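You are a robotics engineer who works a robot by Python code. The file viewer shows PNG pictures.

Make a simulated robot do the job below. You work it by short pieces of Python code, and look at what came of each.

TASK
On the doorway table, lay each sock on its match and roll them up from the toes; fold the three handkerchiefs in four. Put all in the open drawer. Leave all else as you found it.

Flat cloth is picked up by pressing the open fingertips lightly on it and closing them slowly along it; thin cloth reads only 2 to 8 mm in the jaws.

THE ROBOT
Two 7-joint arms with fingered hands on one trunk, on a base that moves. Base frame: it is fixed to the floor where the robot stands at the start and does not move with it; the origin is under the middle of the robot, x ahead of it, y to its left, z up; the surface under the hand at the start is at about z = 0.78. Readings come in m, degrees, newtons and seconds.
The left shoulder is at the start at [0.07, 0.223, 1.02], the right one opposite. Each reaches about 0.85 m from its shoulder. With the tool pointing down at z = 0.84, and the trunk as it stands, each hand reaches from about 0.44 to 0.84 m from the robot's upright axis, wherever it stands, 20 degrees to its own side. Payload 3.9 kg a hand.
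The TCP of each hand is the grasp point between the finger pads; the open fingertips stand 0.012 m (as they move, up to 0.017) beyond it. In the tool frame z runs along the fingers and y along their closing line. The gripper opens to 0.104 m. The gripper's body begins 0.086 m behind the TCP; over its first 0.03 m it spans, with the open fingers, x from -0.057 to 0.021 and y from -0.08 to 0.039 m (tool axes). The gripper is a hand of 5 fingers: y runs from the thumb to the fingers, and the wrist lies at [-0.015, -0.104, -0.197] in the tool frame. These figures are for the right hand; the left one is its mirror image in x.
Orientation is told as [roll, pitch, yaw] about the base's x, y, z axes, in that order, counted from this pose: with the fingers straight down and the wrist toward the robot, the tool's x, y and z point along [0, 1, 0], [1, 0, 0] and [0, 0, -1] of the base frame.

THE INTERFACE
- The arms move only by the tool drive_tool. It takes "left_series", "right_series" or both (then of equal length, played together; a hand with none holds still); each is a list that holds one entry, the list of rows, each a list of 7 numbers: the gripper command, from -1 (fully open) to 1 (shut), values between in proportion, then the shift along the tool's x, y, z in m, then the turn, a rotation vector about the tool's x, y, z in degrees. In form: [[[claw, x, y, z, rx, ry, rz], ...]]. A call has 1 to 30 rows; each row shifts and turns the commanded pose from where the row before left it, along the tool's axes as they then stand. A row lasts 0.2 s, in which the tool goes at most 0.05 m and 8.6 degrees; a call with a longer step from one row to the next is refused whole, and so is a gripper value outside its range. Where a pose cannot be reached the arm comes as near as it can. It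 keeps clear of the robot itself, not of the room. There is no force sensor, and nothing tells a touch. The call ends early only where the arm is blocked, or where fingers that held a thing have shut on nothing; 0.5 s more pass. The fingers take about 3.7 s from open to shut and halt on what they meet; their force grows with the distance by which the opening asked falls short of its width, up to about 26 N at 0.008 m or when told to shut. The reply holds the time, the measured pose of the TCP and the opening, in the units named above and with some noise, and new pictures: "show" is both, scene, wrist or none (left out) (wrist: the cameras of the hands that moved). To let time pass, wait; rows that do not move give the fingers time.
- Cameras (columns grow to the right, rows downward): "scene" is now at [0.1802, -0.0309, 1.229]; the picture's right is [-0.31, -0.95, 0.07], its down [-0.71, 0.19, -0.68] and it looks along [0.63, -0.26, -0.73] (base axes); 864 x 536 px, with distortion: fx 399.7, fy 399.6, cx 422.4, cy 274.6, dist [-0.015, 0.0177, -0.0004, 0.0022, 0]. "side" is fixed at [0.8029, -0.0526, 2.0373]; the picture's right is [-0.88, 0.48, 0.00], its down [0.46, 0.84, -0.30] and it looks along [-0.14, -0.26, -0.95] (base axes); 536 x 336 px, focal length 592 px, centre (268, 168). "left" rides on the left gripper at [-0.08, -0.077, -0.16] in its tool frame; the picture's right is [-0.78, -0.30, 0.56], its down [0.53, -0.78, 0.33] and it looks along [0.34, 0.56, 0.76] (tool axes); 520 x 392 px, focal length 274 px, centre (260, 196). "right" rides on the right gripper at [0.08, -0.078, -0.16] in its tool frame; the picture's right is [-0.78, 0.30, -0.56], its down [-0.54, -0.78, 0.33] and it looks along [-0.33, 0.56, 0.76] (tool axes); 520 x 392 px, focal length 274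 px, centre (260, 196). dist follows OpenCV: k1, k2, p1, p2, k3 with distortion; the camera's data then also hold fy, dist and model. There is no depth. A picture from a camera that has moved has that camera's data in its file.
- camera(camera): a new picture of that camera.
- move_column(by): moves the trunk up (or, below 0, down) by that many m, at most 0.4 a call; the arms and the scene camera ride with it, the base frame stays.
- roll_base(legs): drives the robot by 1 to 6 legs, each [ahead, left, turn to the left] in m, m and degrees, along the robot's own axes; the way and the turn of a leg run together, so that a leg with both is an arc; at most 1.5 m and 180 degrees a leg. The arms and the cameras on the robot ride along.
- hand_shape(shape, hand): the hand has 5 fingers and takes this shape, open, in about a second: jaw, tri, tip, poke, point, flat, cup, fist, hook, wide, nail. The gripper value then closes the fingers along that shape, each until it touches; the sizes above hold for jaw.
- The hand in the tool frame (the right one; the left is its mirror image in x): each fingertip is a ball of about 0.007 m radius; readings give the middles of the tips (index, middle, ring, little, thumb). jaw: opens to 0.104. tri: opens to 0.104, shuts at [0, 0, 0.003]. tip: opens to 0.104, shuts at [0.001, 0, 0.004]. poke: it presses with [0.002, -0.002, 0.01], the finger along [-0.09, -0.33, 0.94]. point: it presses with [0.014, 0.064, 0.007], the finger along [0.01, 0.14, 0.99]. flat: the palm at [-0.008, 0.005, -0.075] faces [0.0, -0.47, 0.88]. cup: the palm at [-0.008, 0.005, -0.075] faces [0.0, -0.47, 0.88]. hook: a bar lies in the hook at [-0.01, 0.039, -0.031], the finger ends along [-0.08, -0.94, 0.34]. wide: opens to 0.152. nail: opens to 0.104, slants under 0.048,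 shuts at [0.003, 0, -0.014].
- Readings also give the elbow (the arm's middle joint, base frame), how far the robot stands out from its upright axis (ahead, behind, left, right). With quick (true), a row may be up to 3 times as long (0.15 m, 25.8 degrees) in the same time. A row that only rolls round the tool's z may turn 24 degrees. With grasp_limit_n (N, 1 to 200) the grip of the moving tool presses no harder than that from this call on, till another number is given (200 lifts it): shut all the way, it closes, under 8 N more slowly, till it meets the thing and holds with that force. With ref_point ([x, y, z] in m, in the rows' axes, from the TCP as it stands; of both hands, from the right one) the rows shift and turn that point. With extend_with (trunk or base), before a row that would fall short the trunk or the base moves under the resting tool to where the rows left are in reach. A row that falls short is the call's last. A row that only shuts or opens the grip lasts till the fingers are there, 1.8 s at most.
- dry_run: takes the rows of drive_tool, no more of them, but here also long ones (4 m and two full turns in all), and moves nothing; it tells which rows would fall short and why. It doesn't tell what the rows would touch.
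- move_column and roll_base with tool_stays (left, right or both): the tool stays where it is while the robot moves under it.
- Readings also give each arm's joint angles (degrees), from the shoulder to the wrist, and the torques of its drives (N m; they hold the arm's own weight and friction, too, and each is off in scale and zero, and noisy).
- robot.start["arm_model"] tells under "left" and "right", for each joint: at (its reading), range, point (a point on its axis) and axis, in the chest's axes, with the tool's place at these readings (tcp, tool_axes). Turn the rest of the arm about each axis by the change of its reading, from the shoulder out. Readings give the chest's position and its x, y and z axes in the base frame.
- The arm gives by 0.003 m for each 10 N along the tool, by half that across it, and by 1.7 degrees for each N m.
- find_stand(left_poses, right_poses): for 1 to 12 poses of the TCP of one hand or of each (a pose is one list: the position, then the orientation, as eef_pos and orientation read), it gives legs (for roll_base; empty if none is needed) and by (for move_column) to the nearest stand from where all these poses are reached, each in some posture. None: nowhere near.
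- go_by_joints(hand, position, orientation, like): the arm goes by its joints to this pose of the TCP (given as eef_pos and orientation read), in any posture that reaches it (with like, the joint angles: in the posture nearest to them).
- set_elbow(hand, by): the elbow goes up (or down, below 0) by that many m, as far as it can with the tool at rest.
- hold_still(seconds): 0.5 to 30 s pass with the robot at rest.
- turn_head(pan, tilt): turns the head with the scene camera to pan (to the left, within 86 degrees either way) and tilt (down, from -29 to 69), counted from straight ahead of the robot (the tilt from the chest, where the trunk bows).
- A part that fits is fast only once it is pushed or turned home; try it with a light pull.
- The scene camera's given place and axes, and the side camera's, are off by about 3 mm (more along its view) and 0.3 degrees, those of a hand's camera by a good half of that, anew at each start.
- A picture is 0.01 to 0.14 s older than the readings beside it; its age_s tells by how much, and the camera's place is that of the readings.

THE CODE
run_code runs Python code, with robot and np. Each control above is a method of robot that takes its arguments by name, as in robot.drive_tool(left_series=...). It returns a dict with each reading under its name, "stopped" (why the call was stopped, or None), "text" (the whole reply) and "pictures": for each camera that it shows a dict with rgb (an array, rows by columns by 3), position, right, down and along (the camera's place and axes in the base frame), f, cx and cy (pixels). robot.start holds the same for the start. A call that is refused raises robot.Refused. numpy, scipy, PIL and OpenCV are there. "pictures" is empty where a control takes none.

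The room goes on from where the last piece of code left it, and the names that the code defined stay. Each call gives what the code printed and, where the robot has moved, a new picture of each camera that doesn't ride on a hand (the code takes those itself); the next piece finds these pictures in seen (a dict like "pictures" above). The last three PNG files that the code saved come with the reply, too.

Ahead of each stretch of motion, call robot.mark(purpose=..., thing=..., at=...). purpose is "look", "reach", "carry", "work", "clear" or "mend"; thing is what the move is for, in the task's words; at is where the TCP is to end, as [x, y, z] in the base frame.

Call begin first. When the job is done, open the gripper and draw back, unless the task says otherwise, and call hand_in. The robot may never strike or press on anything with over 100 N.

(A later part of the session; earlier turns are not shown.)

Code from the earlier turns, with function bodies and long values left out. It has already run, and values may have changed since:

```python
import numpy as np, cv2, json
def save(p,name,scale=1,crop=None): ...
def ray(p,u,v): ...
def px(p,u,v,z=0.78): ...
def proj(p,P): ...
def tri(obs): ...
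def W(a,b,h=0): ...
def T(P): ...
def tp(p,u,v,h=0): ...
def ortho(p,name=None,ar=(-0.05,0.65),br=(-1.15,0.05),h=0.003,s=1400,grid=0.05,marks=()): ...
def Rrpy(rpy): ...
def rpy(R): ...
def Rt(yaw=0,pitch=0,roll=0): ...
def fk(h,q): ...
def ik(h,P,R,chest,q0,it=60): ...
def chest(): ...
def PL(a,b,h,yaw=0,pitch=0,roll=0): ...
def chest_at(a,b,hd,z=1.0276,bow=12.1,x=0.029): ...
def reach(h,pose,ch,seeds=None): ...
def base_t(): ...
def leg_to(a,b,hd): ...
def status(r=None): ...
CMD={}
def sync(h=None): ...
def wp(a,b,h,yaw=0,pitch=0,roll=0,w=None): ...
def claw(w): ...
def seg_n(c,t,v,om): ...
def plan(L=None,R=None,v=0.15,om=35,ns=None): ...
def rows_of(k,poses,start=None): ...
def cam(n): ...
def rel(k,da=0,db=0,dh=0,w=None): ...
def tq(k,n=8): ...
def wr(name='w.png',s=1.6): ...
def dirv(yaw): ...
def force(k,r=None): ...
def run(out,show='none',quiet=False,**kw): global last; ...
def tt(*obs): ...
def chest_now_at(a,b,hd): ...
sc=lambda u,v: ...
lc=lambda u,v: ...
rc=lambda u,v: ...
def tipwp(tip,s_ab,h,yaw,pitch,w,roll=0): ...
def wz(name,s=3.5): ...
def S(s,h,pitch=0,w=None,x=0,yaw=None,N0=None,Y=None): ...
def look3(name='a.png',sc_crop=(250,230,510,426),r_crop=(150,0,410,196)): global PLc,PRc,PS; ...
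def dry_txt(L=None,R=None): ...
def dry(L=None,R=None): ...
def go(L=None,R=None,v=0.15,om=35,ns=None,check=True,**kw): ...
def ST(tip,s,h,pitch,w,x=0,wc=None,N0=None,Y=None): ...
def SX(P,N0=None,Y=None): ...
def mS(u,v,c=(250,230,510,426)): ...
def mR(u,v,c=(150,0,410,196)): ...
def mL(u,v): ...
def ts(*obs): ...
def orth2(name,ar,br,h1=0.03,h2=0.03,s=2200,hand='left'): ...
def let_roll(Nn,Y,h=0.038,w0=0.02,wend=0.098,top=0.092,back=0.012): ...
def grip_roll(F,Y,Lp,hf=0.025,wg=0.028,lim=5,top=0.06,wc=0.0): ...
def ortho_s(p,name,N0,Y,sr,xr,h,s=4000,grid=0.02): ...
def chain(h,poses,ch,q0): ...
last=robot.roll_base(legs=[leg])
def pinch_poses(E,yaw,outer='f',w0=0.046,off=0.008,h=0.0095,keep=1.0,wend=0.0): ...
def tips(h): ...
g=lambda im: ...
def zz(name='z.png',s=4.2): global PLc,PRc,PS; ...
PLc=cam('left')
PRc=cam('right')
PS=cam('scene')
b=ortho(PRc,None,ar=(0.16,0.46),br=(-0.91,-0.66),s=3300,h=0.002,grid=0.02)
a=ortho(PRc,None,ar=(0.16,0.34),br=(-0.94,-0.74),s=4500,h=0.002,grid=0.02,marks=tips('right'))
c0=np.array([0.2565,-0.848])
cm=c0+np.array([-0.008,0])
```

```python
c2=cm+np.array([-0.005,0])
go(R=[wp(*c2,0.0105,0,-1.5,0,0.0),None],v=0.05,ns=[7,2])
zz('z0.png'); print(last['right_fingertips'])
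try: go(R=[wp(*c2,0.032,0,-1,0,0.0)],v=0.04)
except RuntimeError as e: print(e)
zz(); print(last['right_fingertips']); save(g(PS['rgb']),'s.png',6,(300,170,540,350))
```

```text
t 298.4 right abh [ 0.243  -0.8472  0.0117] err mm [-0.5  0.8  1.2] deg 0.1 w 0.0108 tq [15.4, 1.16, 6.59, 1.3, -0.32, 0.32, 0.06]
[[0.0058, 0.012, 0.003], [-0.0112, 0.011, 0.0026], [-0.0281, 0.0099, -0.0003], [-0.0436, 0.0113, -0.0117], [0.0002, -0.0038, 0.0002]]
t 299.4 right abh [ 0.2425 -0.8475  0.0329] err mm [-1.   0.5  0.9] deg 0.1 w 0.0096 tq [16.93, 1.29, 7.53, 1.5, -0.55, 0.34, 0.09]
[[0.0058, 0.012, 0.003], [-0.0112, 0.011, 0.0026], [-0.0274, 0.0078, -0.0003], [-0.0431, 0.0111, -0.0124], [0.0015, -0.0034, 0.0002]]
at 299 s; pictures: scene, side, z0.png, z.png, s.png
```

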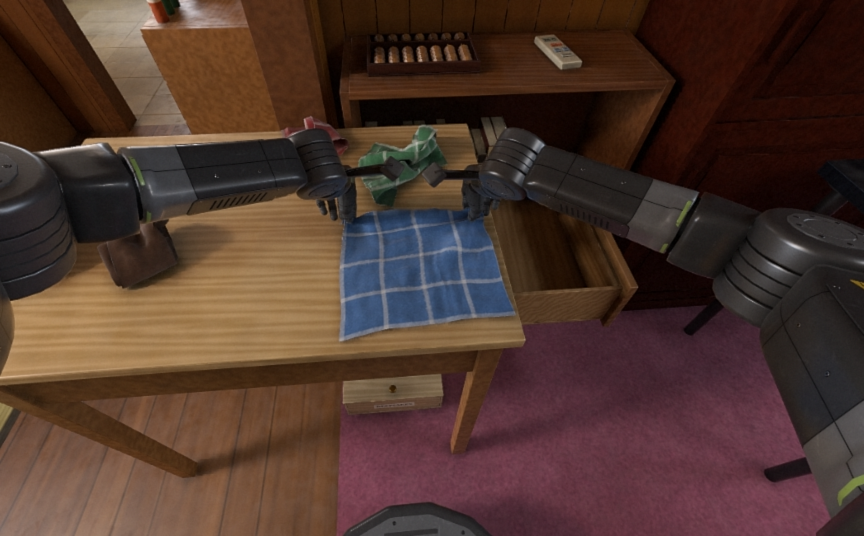

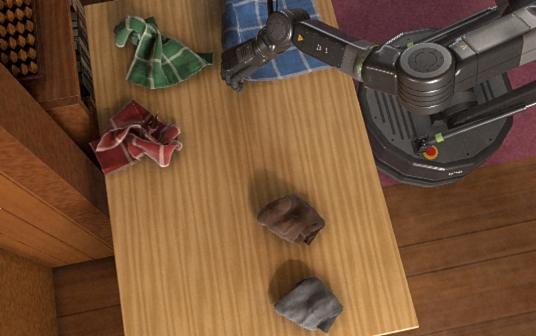

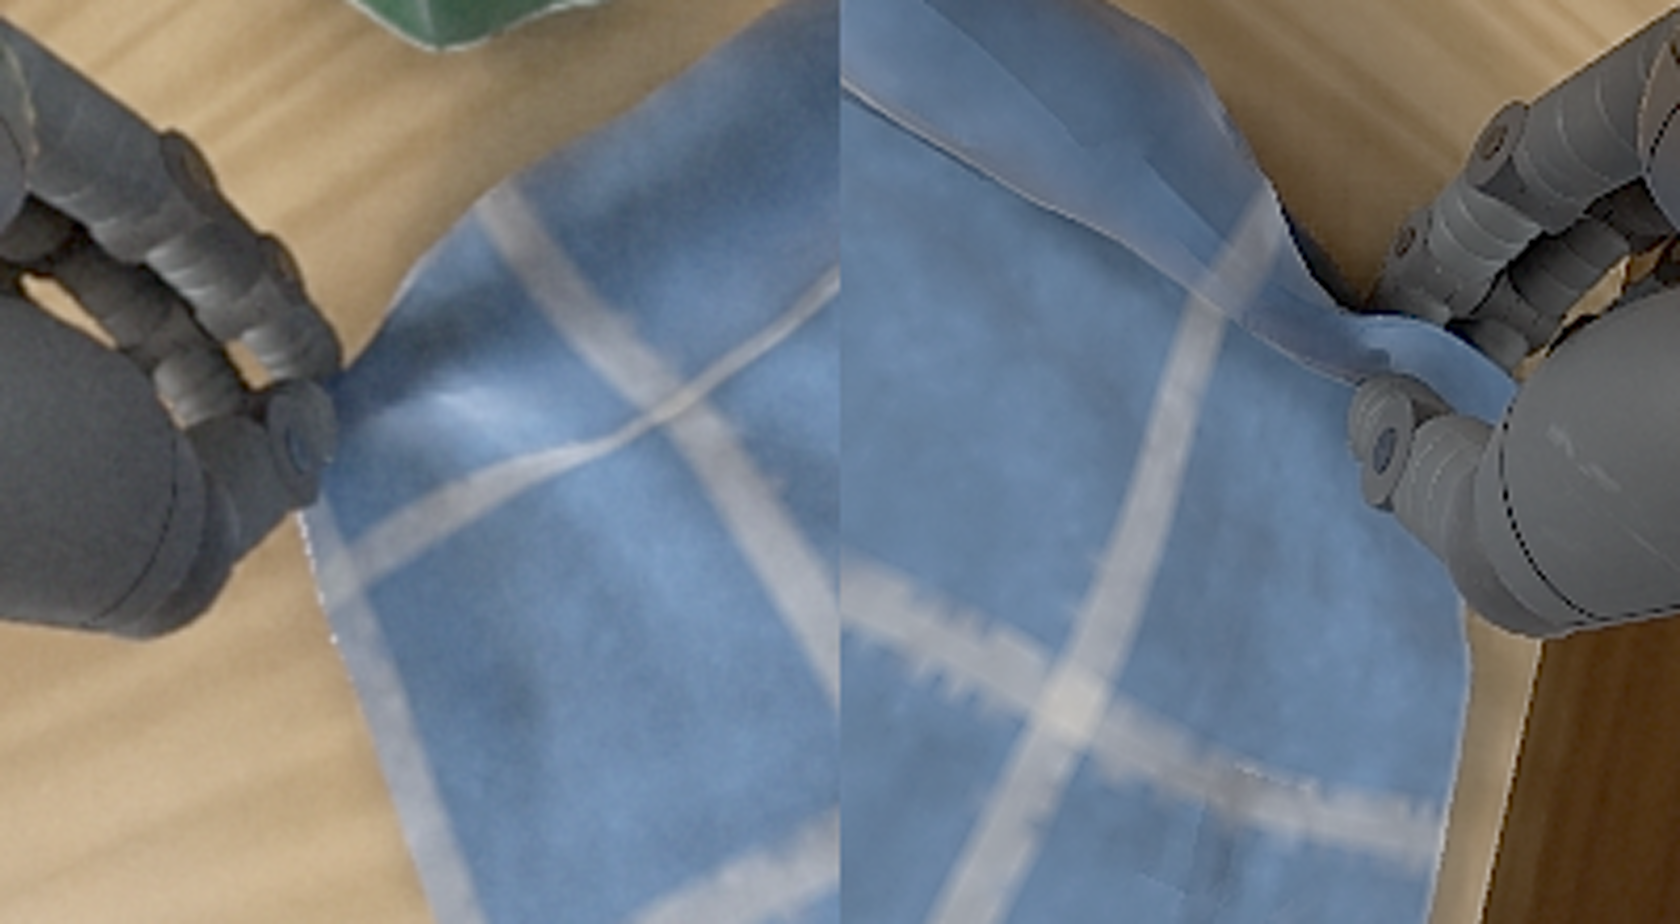

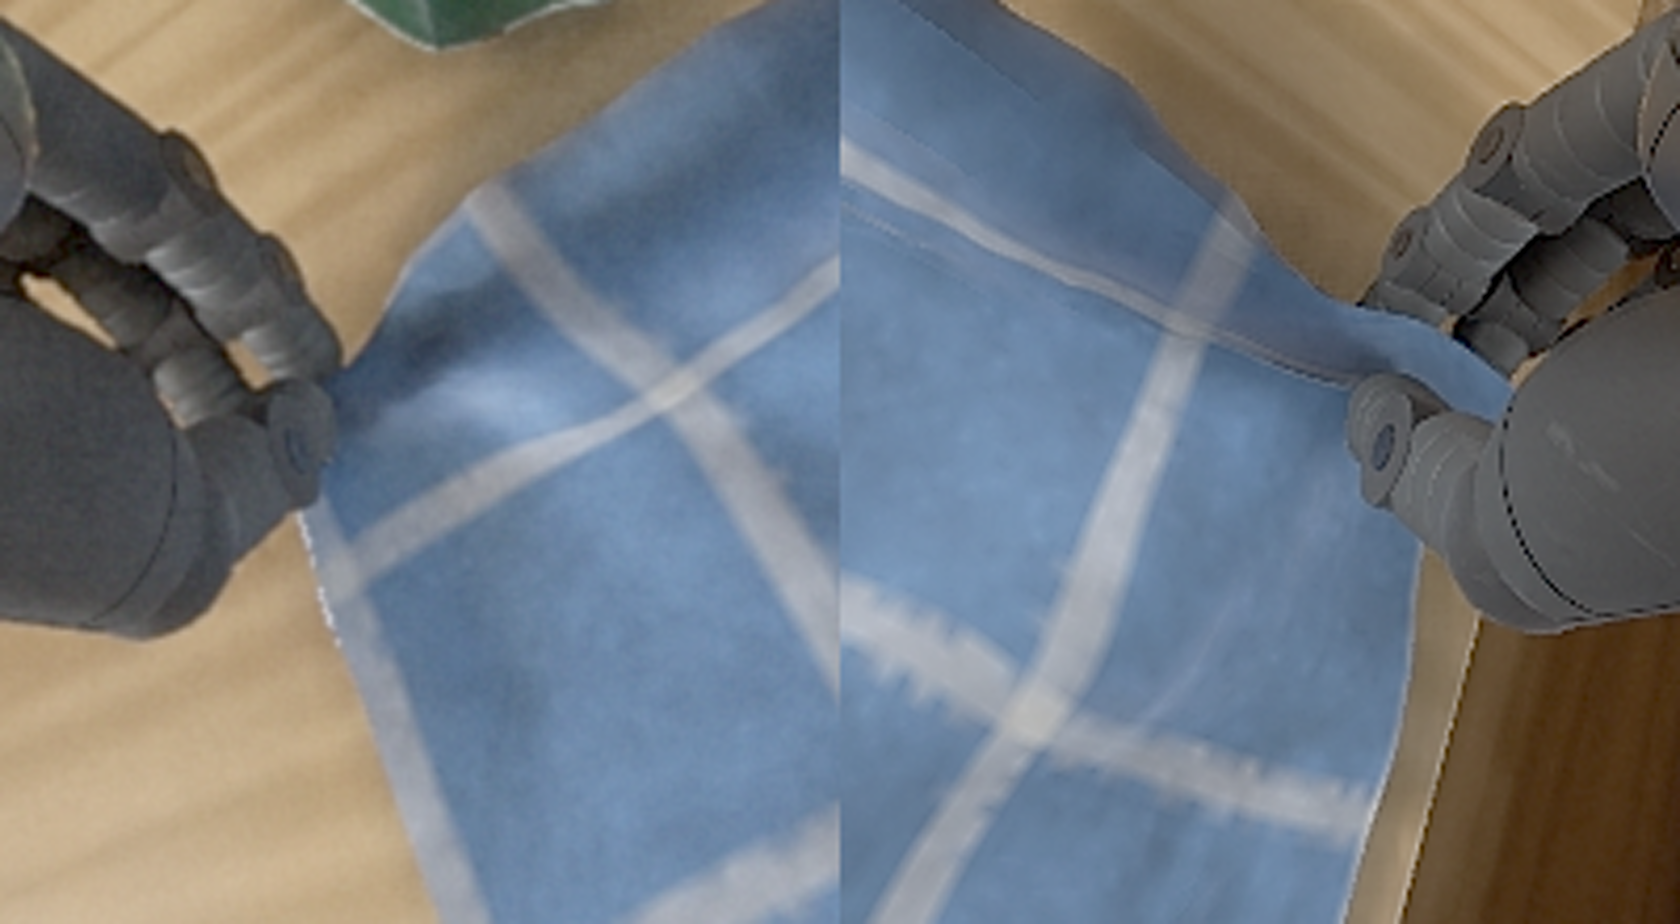

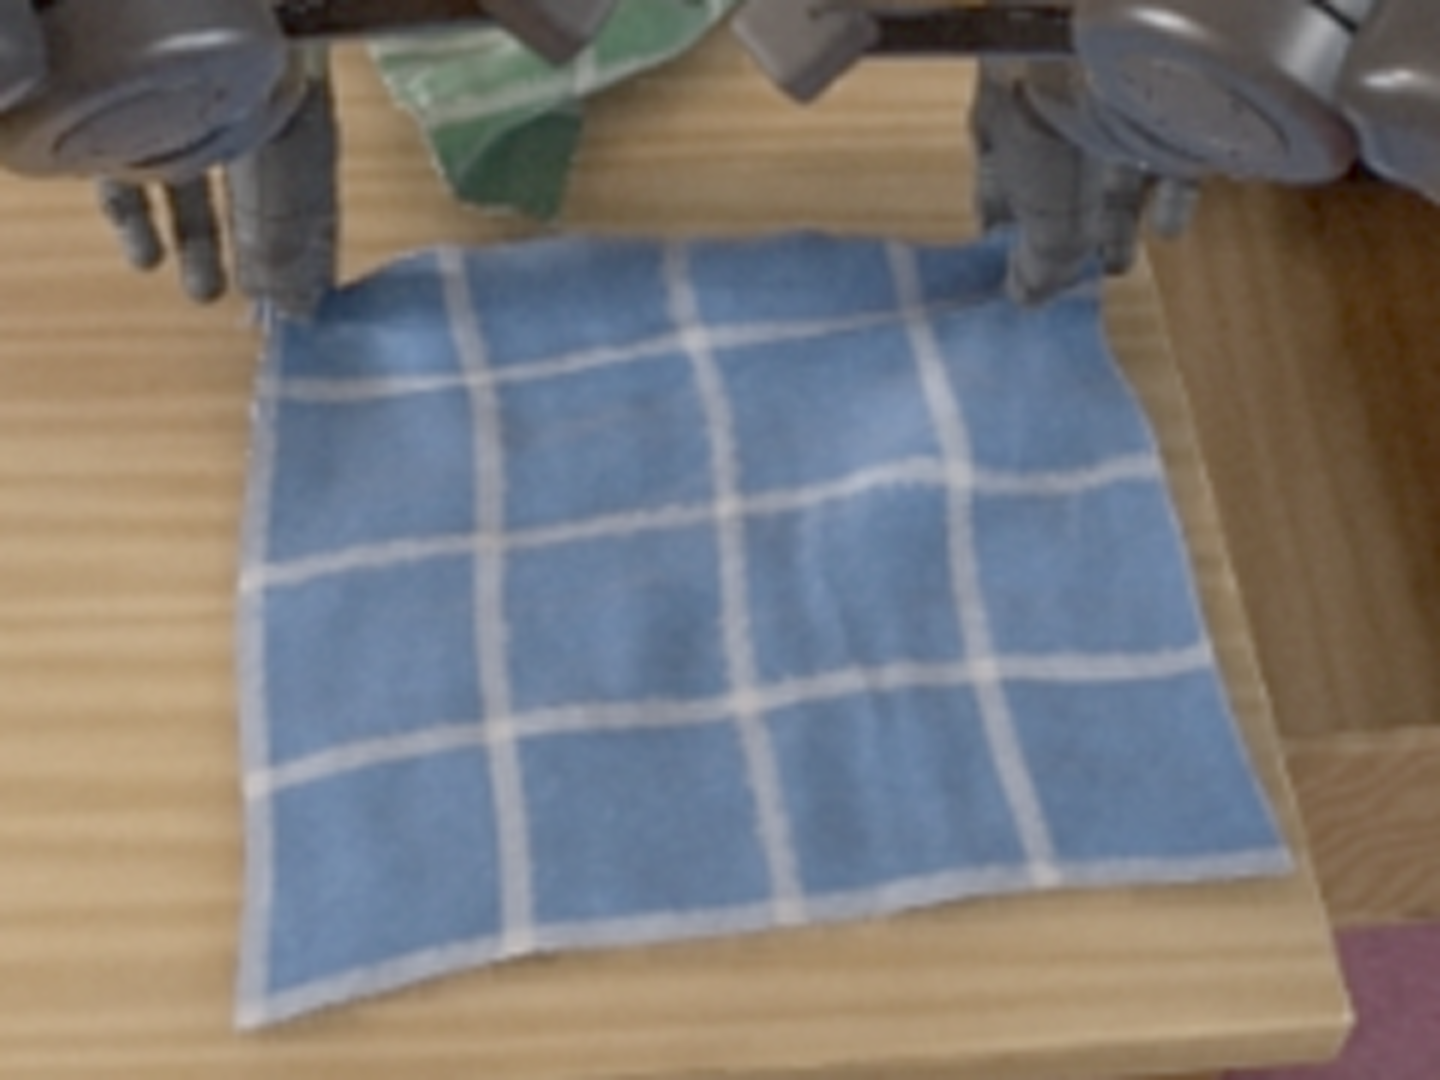

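```python
NLc=tp(PS,300+238/6,170+1027/6,0.002)[:2]; NRc=tp(PS,300+1293/6,170+868/6,0.002)[:2]; print(NLc,NRc,np.linalg.norm(NLc-NRc))
ub=(NLc-NRc)/np.linalg.norm(NLc-NRc); ua=np.array([ub[1],-ub[0]]); Yc=np.degrees(np.arctan2(ua[1],ua[0])); print(Yc)
L0=T(CMD['left'][0])[:2]; R0=T(CMD['right'][0])[:2]
print('cloth coords',[(round(float((p-NRc)@ua),3),round(float((p-NRc)@ub),3)) for p in (L0,R0)])
cp=lambda s,t:NRc+s*ua+t*ub
sL,tL=(L0-NRc)@ua,(L0-NRc)@ub; sR,tR=(R0-NRc)@ua,(R0-NRc)@ub
def arc(s0,s1,t,hm,h0,h1,us,p0,p1,y0,y1):
    out=[]
    for u in us:
        th=np.pi*u; s=(s0+s1)/2+(s0-s1)/2*np.cos(th); h=h0+(h1-h0)*u+(hm-(h0+h1)/2)*np.sin(th)
        out.append(wp(*cp(s,t),h,y0+(y1-y0)*min(1,2*u),p0+(p1-p0)*u,0,0.0))
    return out
us=[0.12,0.25,0.37,0.5,0.62,0.74]
aL=arc(sL,0.04,tL,0.105,0.032,0.025,us,0,-35,0,Yc); aR=arc(sR,0.066,tR,0.085,0.032,0.025,us,0,-35,0,Yc)
for p,q in zip(aL,aR): print(np.round(T(p[0]),3),np.round(T(q[0]),3),round(np.linalg.norm(p[0]-q[0]),3))
robot.mark(purpose="work",thing="blue handkerchief",at=list(map(float,W(*cp(0.066,tR),0.025))))
go(L=aL,R=aR,v=0.1)
zz(); save(g(PS['rgb']),'s.png',6,(300,190,540,370)); wr('w.png')
```

```text
[ 0.0201 -0.6073] [ 0.0448 -0.8898] 0.28357774947975034
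4.996870652687759
cloth coords [(0.235, 0.248), (0.202, 0.024)]
Traceback (most recent call last):
  File "code99", line 11, in arc
    out.append(wp(*cp(s,t),h,y0+(y1-y0)*min(1,2*u),p0+(p1-p0)*u,0,0.0))
               ~~^^^^^^^^^^^^^^^^^^^^^^^^^^^^^^^^^^^^^^^^^^^^^^^^^^^^^
  File "code8", line 14, in wp
    def wp(a,b,h,yaw=0,pitch=0,roll=0,w=None): return (W(a,b,h),Rt(yaw,pitch,roll),w)
                                                                ~~^^^^^^^^^^^^^^^^
  File "code5", line 7, in Rt
    def Rt(yaw=0,pitch=0,roll=0): return Rrpy([roll,pitch,yaw+TH])   # yaw in the table frame
                                         ~~~~^^^^^^^^^^^^^^^^^^^^^
  File "code5", line 5, in Rrpy
    def Rrpy(rpy): return Rot.from_euler('xyz',rpy,degrees=True).as_matrix()@R0
                          ~~~~~~~~~~~~~~~~~~~~~~~~~~~~~~~~~~~~~~~~~~~~~~~~~~^~~
ValueError: matmul: Input operand 1 has a mismatch in its core dimension 0, with gufunc signature (n?,k),(k,m?)->(n?,m?) (size 2 is different from 3)
at 299 s; pictures: none, as the robot has not moved
```

```python
Ls=L0.copy(); Rs=R0.copy()
R0=np.array([[0,1,0],[1,0,0],[0,0,-1]],float).T
print(np.round(Rrpy(last['left_orientation'])-CMD['left'][1],2))
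aL=arc(sL,0.04,tL,0.105,0.032,0.025,us,0,-35,0,Yc); aR=arc(sR,0.066,tR,0.085,0.032,0.025,us,0,-35,0,Yc)
for p,q in zip(aL,aR): print(np.round(T(p[0]),3),np.round(T(q[0]),3),round(np.linalg.norm(p[0]-q[0]),3))
robot.mark(purpose="work",thing="blue handkerchief",at=list(map(float,W(*cp(0.066,tR),0.025))))
go(L=aL,R=aR,v=0.1)
zz(); save(g(PS['rgb']),'s.png',6,(300,190,540,370)); wr('w.png')
```

```text
[[ 0. -0.  0.]
 [-0. -0. -0.]
 [-0.  0.  0.]]
[ 0.25  -0.623  0.059] [ 0.239 -0.848  0.052] 0.226
[ 0.229 -0.624  0.084] [ 0.224 -0.85   0.07 ] 0.226
[ 0.199 -0.627  0.1  ] [ 0.203 -0.852  0.081] 0.225
[ 0.16  -0.63   0.105] [ 0.176 -0.854  0.085] 0.225
[ 0.124 -0.634  0.099] [ 0.151 -0.856  0.08 ] 0.225
[ 0.094 -0.636  0.083] [ 0.13  -0.858  0.068] 0.225
t 302.5 left abh [ 0.0938 -0.6366  0.0829] err mm [ 0.1 -0.3  0.3] deg 0.1 w 0.0036 tq [15.67, 0.43, 7.16, 2.21, -1.0, -0.43, -0.03]
t 302.5 right abh [ 0.1291 -0.8573  0.0688] err mm [-0.7  0.7  0.8] deg 0.1 w 0.0068 tq [10.87, 3.25, 7.17, 2.49, -1.08, 0.09, 0.11]
at 303 s; pictures: scene, side, z.png, s.png, w.png
```

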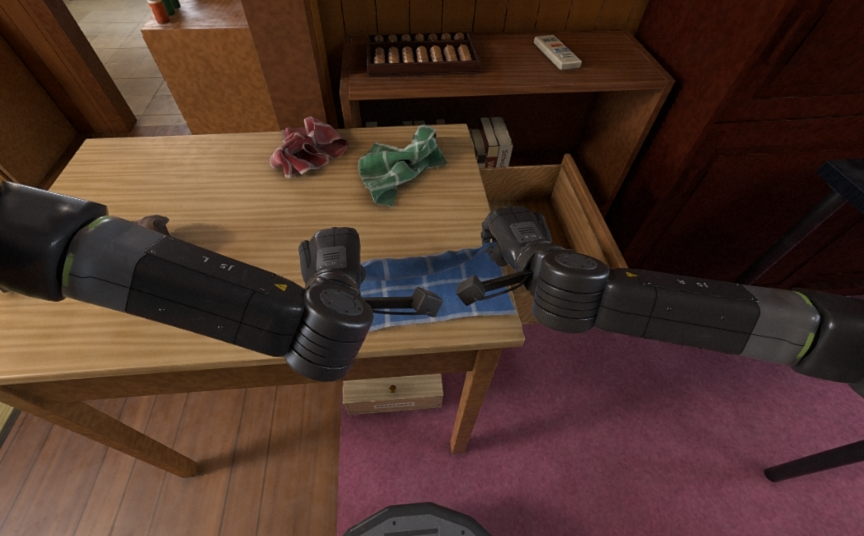

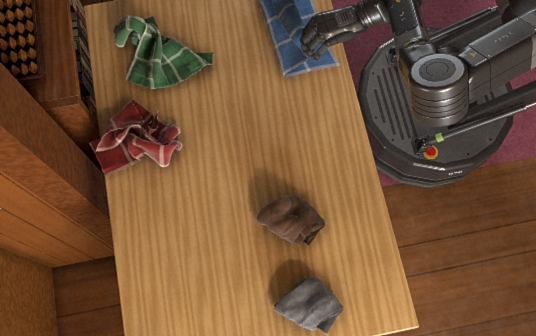

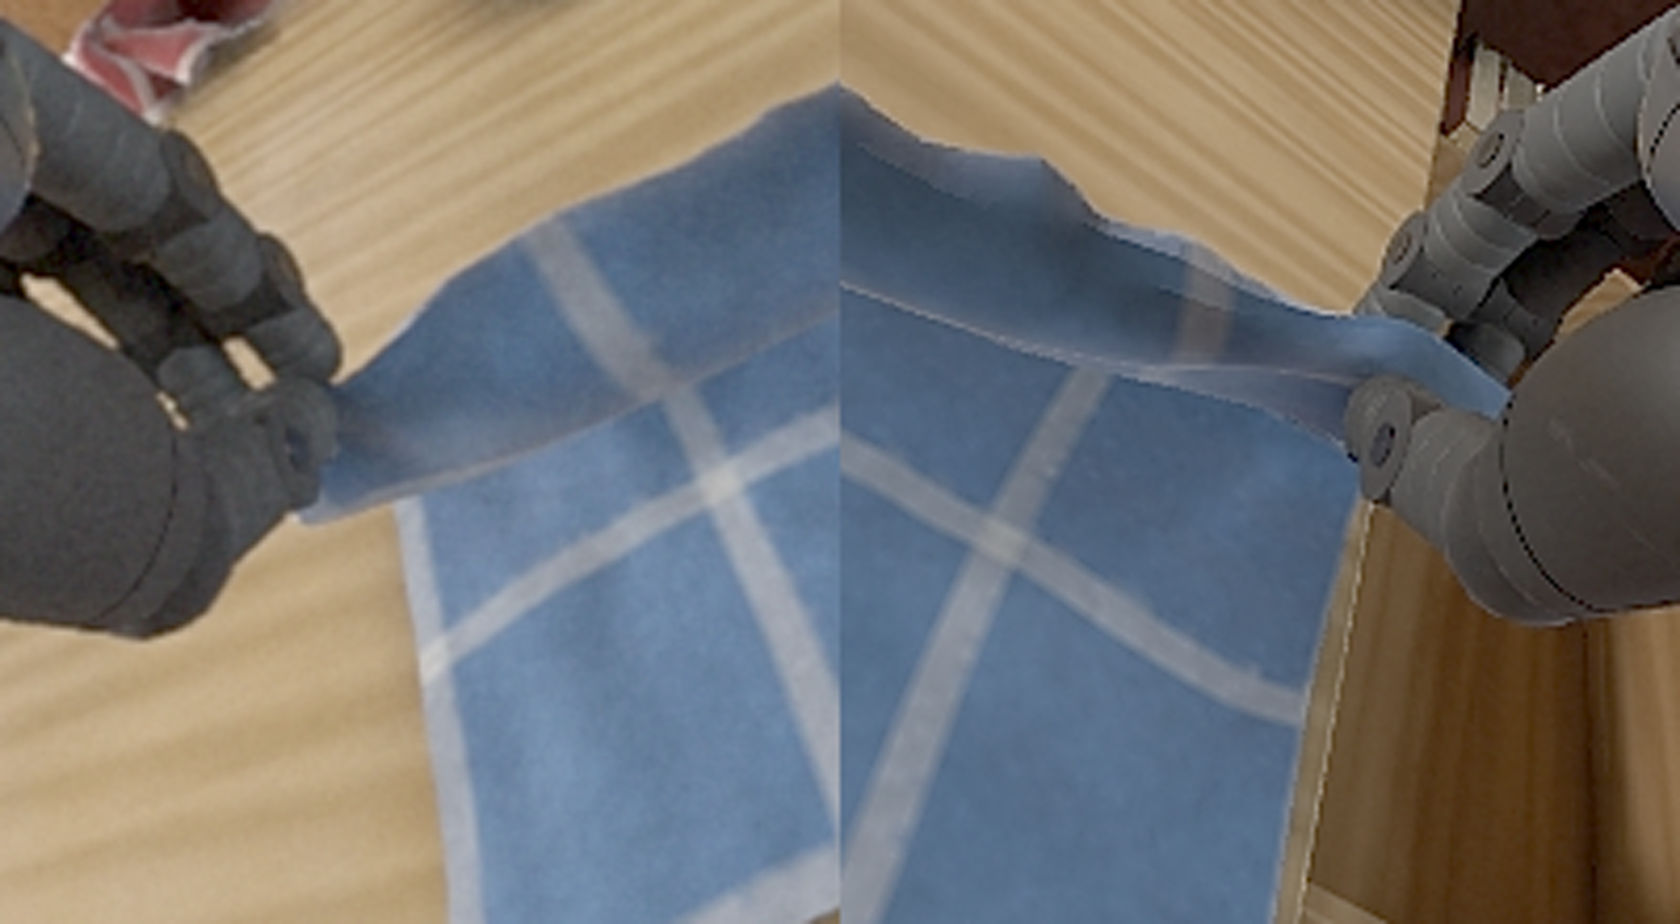

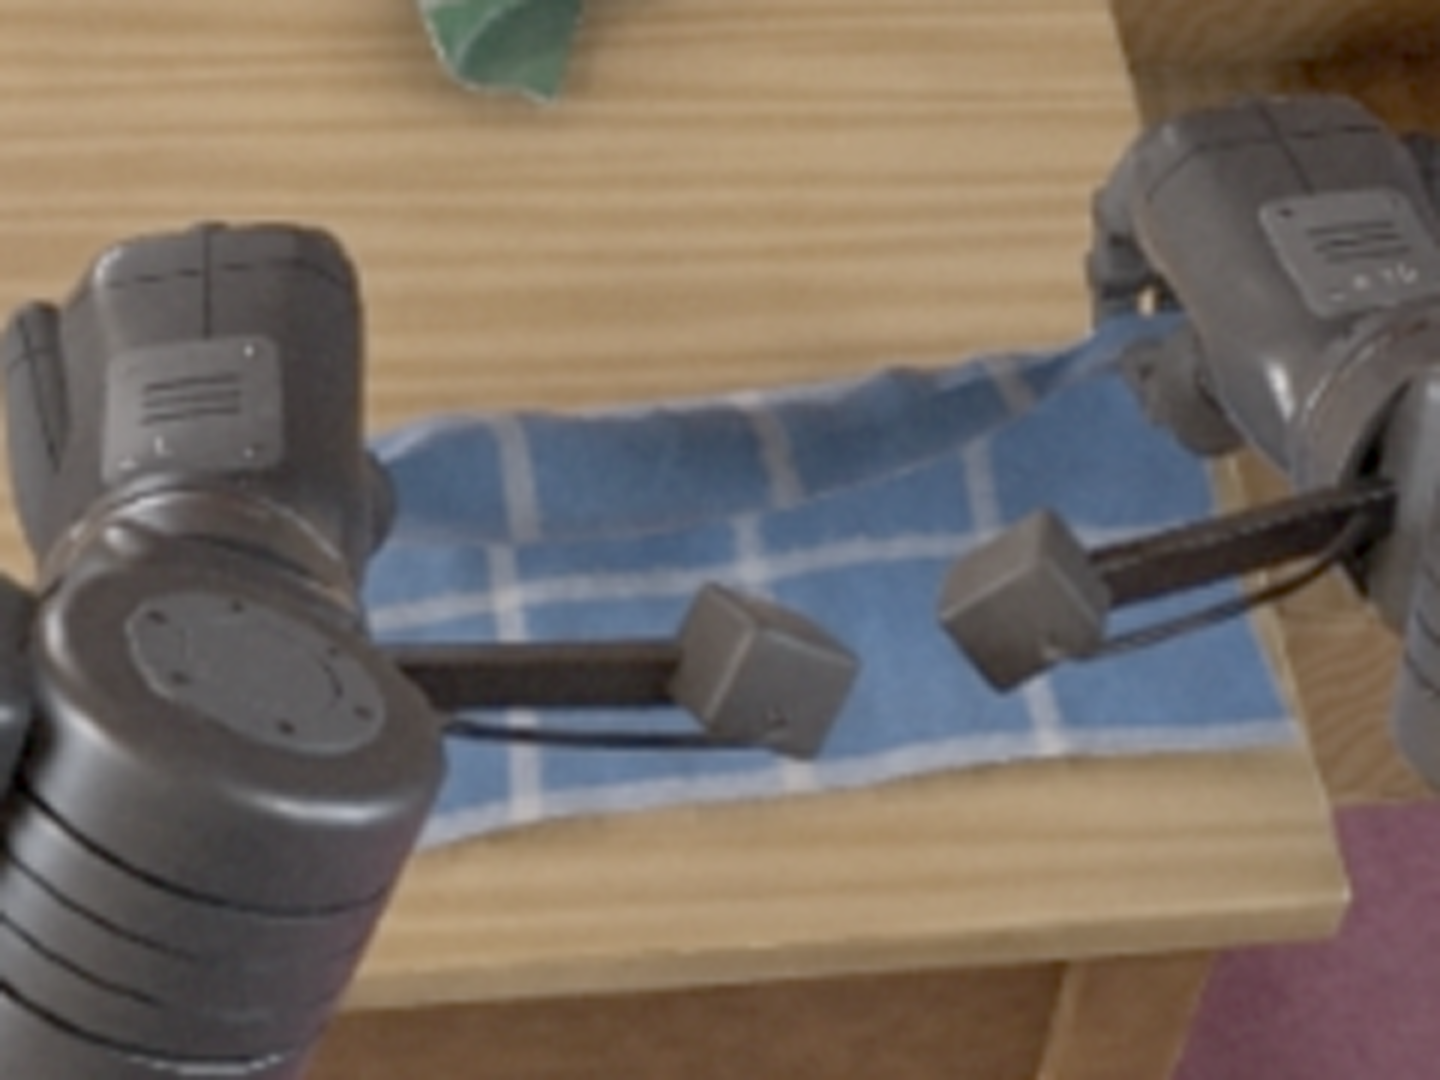

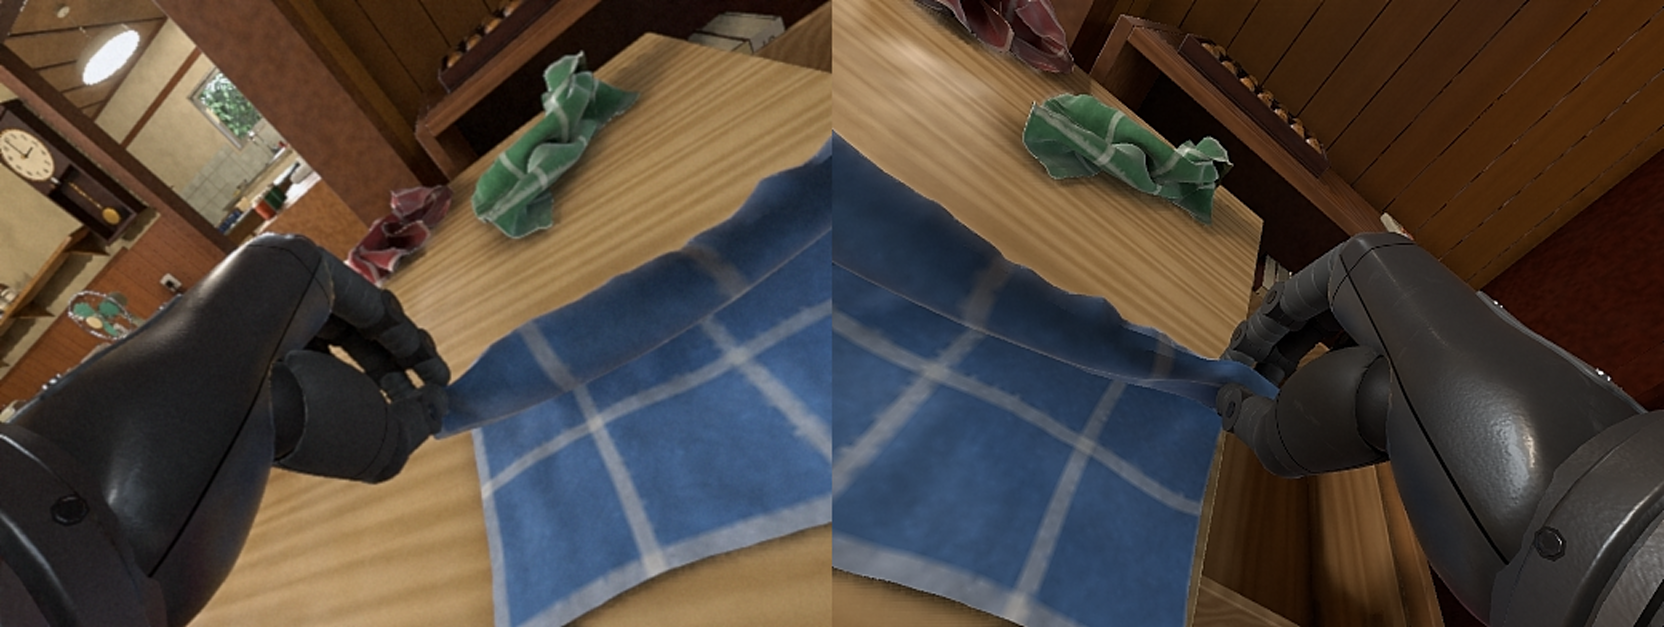

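```python
PSd=cam('side')
e1=tt((PLc,530/1.6,325/1.6),(PS,300+505/6,190+420/6))
c1=tt((PLc,573/1.6,387/1.6),(PS,300+522/6,190+540/6))
e2=tt((PLc,692/1.6,250/1.6),(PS,300+757/6,190+405/6),(PRc,(1003-832)/1.6,262/1.6))
c2_=tt((PLc,733/1.6,295/1.6),(PS,300+790/6,190+500/6),(PRc,(975-832)/1.6,322/1.6))
e3=tt((PS,300+1000/6,190+360/6),(PRc,(1163-832)/1.6,333/1.6))
c3=tt((PS,300+1022/6,190+410/6),(PRc,(1160-832)/1.6,378/1.6))
save(g(PSd['rgb']),'sd.png',10,(245,0,365,90))
print(np.round(tips('left'),3),np.round(tips('right'),3))
```

```text
[ 0.124  -0.6844  0.0661] [0.6 0.6]
[ 0.1072 -0.6861  0.0351] [0.5 0.5]
[ 0.1201 -0.7528  0.0665] [3.4 2.9 0.8]
[ 0.1024 -0.7581  0.0511] [0.7 0.3 1. ]
[ 0.1215 -0.8138  0.0799] [1. 1.]
[ 0.1175 -0.8224  0.0637] [0.8 0.8]
[[ 0.104 -0.642  0.083]
 [ 0.099 -0.625  0.084]
 [ 0.095 -0.609  0.083]
 [ 0.089 -0.594  0.097]
 [ 0.091 -0.638  0.081]] [[ 0.141 -0.85   0.071]
 [ 0.14  -0.867  0.07 ]
 [ 0.137 -0.885  0.072]
 [ 0.135 -0.9    0.084]
 [ 0.128 -0.857  0.067]]
at 303 s; pictures: sd.png
```

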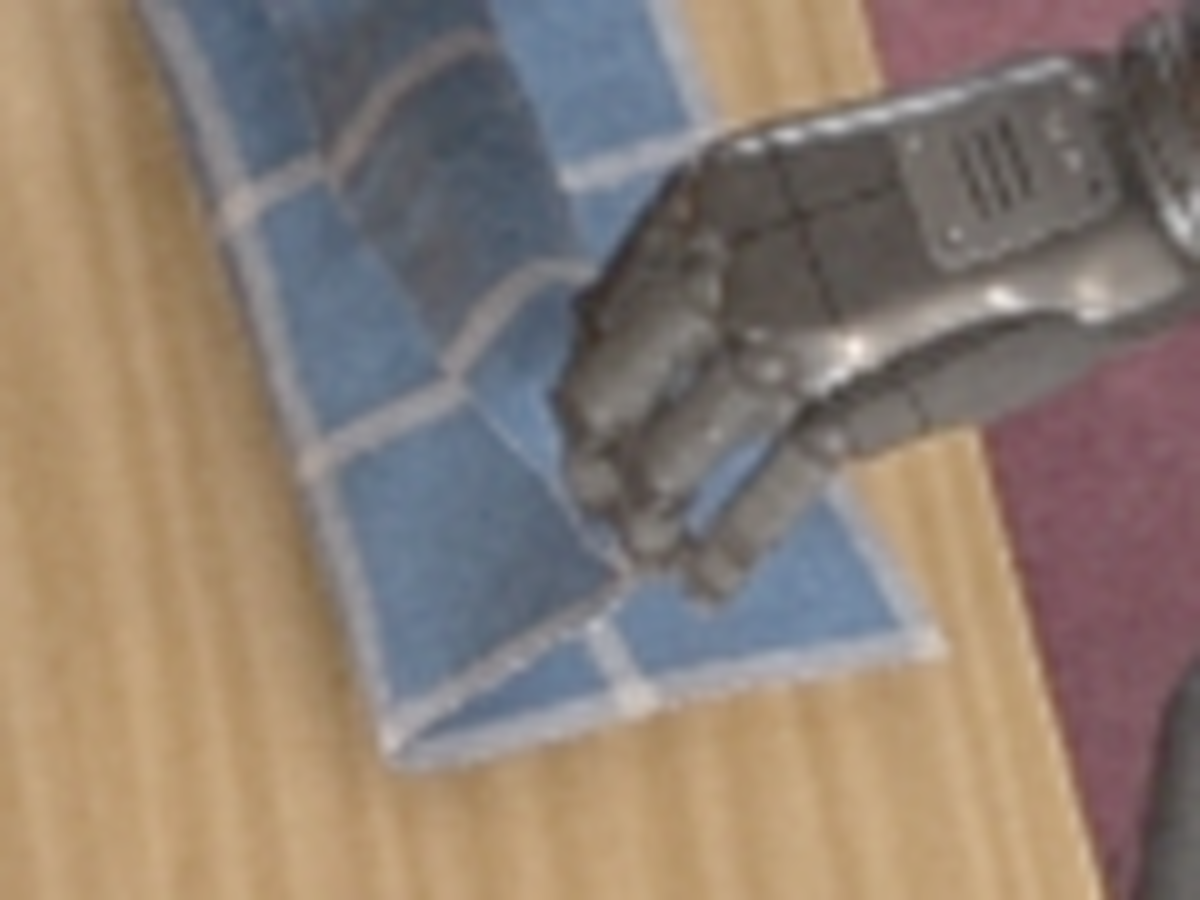

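```python
NLc=tp(PSd,245+943/10,655/10,0.002)[:2]; NRc=tp(PS,300+1300/6,190+742/6,0.002)[:2]; print(NLc,NRc,np.linalg.norm(NLc-NRc), tp(PSd,245+392/10,765/10,0.004))
ub=(NLc-NRc)/np.linalg.norm(NLc-NRc); ua=np.array([ub[1],-ub[0]]); Yc=np.degrees(np.arctan2(ua[1],ua[0])); print(Yc)
print([(round(float((p-NRc)@ua),3),round(float((p-NRc)@ub),3)) for p in (T(CMD['left'][0])[:2],T(CMD['right'][0])[:2])])
Lw=[wp(*cp(0.05,0.255),0.062,Yc,-36,0,0.0),wp(*cp(0.034,0.257),0.04,Yc,-43,0,0.0),wp(*cp(0.03,0.257),0.028,Yc,-45,0,0.0)]
Rw=[wp(*cp(0.072,0.027),0.053,Yc,-36,0,0.0),wp(*cp(0.061,0.026),0.038,Yc,-43,0,0.0),wp(*cp(0.058,0.026),0.028,Yc,-45,0,0.0)]
print(dry_txt(Lw,Rw))
go(L=Lw,R=Rw,v=0.08)
zz(); save(g(PS['rgb']),'s.png',6,(300,220,540,400)); PSd=cam('side'); save(g(PSd['rgb']),'sd.png',10,(245,0,365,90))
```

```text
[ 0.0211 -0.6109] [ 0.0457 -0.8925] 0.2826724606324429 [ 0.1542 -0.6075  0.004 ]
4.992567730692618
[(0.07, 0.251), (0.087, 0.027)]
every row is in reach
left fingertips at the last pose, as now bent (base frame): [[0.375, -0.578, 0.812], [0.375, -0.561, 0.811], [0.376, -0.545, 0.81], [0.372, -0.527, 0.82], [0.365, -0.571, 0.806]]
right fingertips at the last pose, as now bent (base frame): [[0.357, -0.798, 0.814], [0.351, -0.814, 0.814], [0.342, -0.83, 0.813], [0.332, -0.843, 0.823], [0.343, -0.8, 0.806]]
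t 304.5 left abh [ 0.0524 -0.6337  0.0283] err mm [-0.8  0.2  0.3] deg 0.3 w 0.0036 tq [14.21, 0.17, 5.78, 3.82, -0.9, -0.53, 0.01]
t 304.5 right abh [ 0.1    -0.8616  0.0293] err mm [-1.2 -0.1  1.3] deg 0.1 w 0.0068 tq [9.54, 4.06, 6.11, 3.67, -0.97, -0.28, 0.02]
at 304 s; pictures: scene, side, z.png, s.png, sd.png
```

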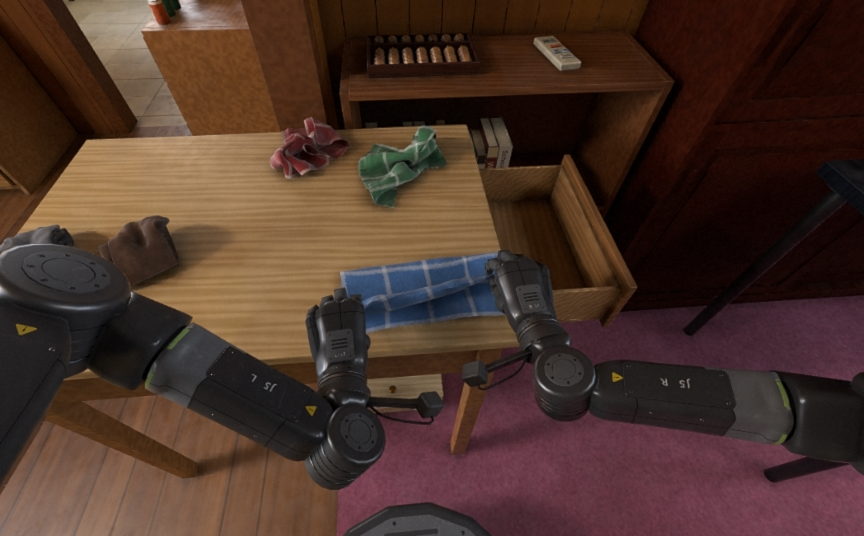

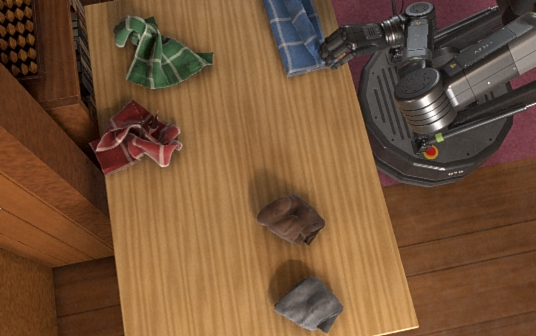

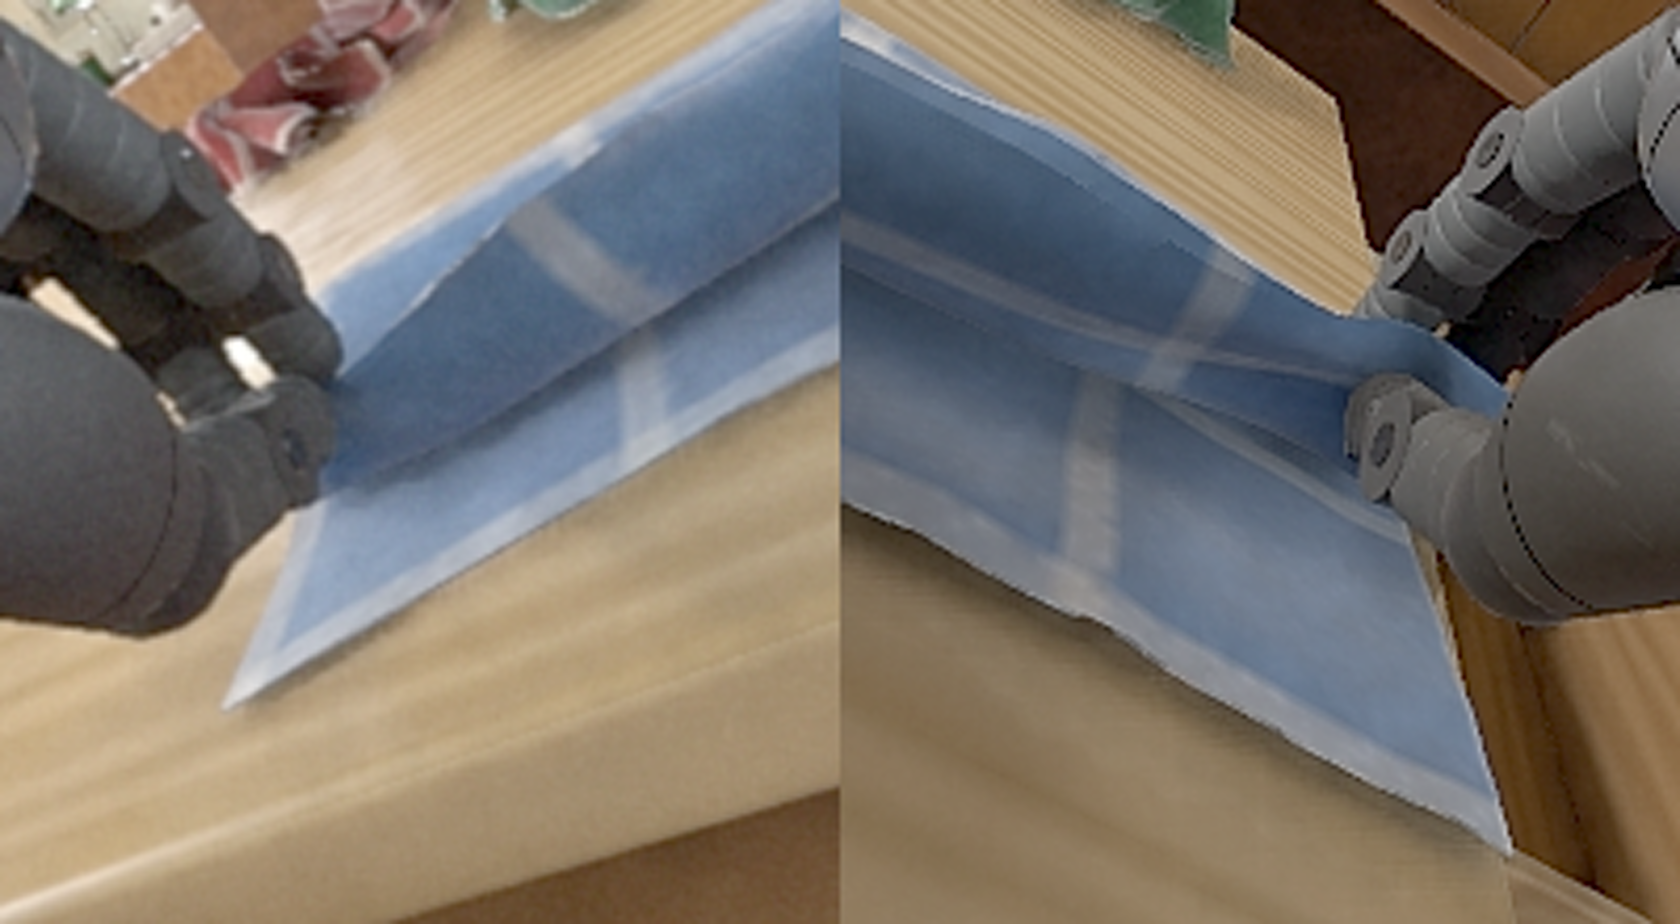

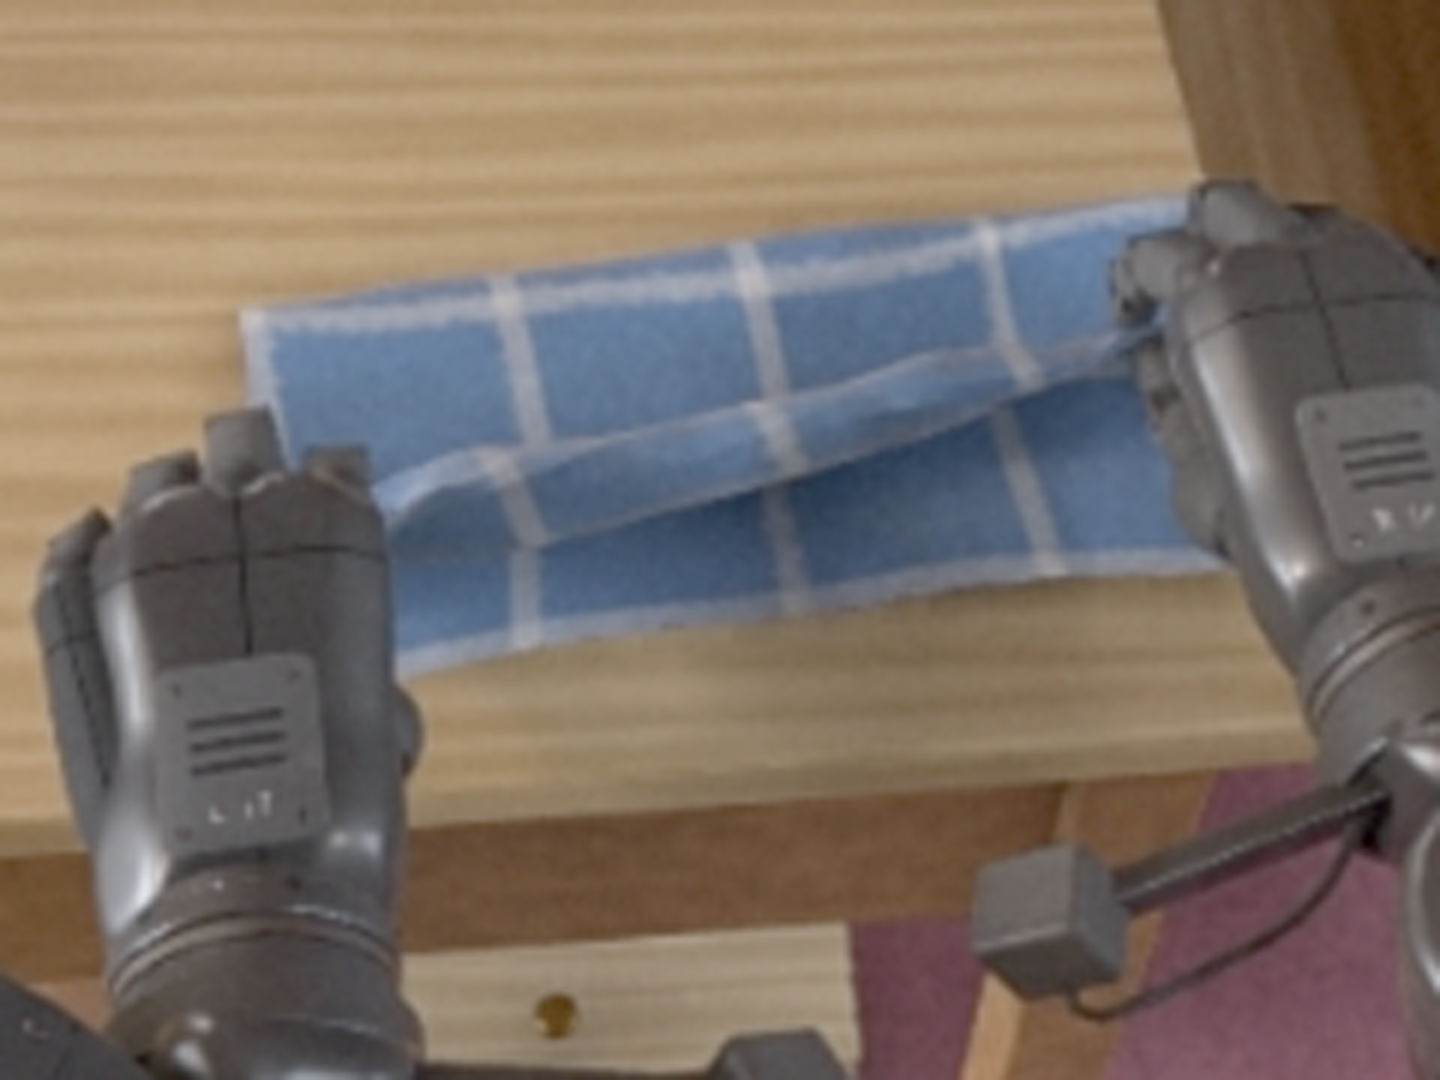

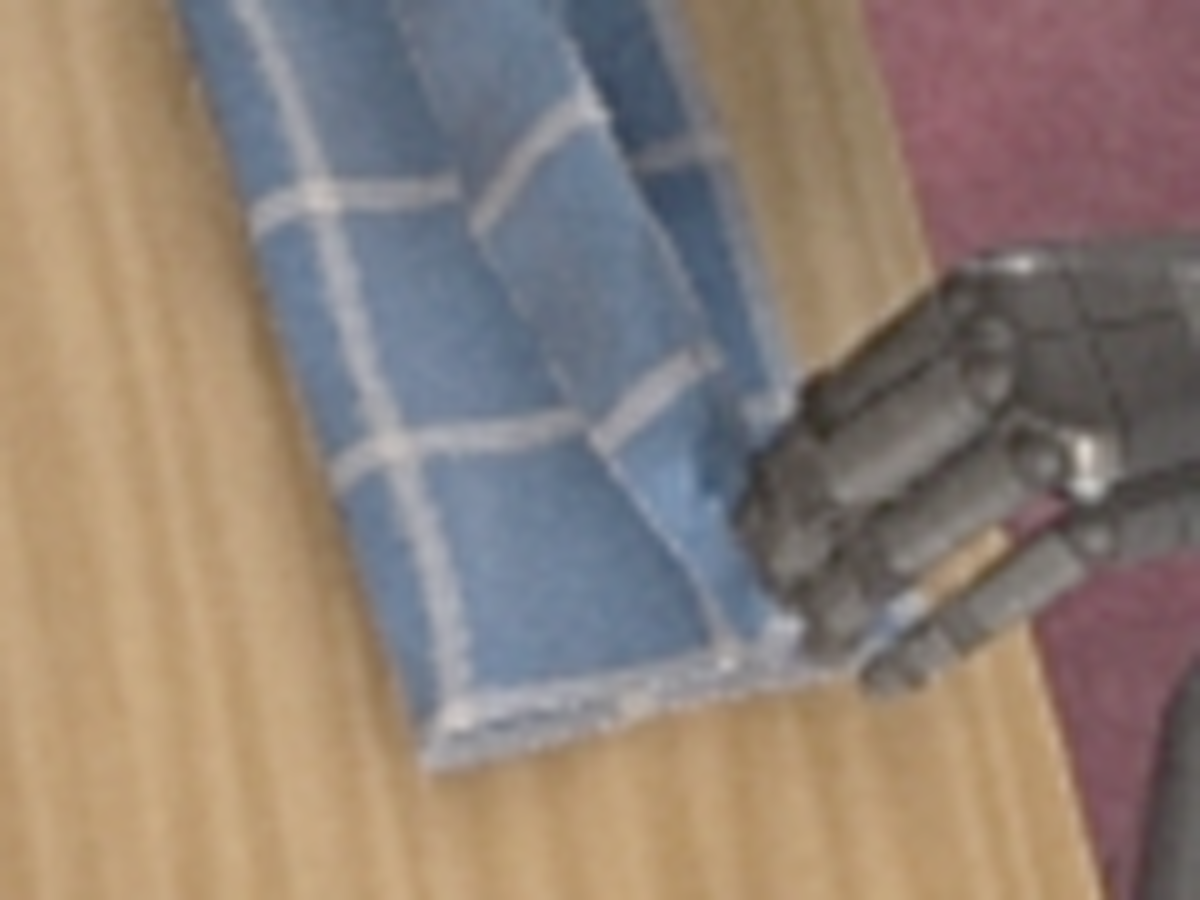

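```python
Lw=[wp(*cp(0.045,0.257),0.042,Yc,-43,0,0.0),wp(*cp(0.05,0.257),0.031,Yc,-43,0,0.0)]
Rw=[wp(*cp(0.068,0.026),0.040,Yc,-43,0,0.0),wp(*cp(0.071,0.026),0.031,Yc,-43,0,0.0)]
Lo=[wp(*cp(0.05,0.257),0.033,Yc,-40,0,0.032),wp(*cp(0.015,0.257),0.045,Yc,-35,0,0.04),wp(*cp(-0.012,0.262),0.08,Yc,-22,0,0.05)]
Ro=[wp(*cp(0.071,0.026),0.033,Yc,-40,0,0.032),wp(*cp(0.03,0.026),0.045,Yc,-35,0,0.04),wp(*cp(-0.005,0.026),0.08,Yc,-22,0,0.05)]
print(dry_txt(Lw+Lo,Rw+Ro).split('\n')[0])
go(L=Lw,R=Rw,v=0.05)
PS=cam('scene'); save(g(PS['rgb']),'s0.png',5,(300,220,540,400))
robot.mark(purpose="clear",thing="blue handkerchief",at=list(map(float,Ro[-1][0])))
go(L=Lo,R=Ro,v=[0.05,0.07,0.1])
zz(); save(g(PS['rgb']),'s.png',6,(300,220,540,400))
```

```text
every row is in reach
t 306.0 left abh [ 0.073  -0.6317  0.0321] err mm [-0.1  0.4  1.1] deg 0.2 w 0.0032 tq [13.24, 0.29, 6.27, 3.5, -1.18, -0.34, 0.03]
t 306.0 right abh [ 0.1133 -0.86    0.0324] err mm [-0.9  0.4  1.4] deg 0.2 w 0.0068 tq [9.23, 3.35, 6.12, 3.25, -1.13, -0.11, 0.11]
t 309.8 left abh [ 0.0097 -0.6324  0.0805] err mm [-1.2  0.2  0.5] deg 0.1 w 0.0484 tq [12.99, -0.41, 6.66, 3.68, -1.1, -0.22, -0.02]
t 309.8 right abh [ 0.0373 -0.8667  0.0811] err mm [-1.1  0.4  1.1] deg 0.2 w 0.0492 tq [8.91, 3.57, 5.96, 2.66, -1.04, 0.16, 0.04]
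at 310 s; pictures: scene, side, s0.png, z.png, s.png
```

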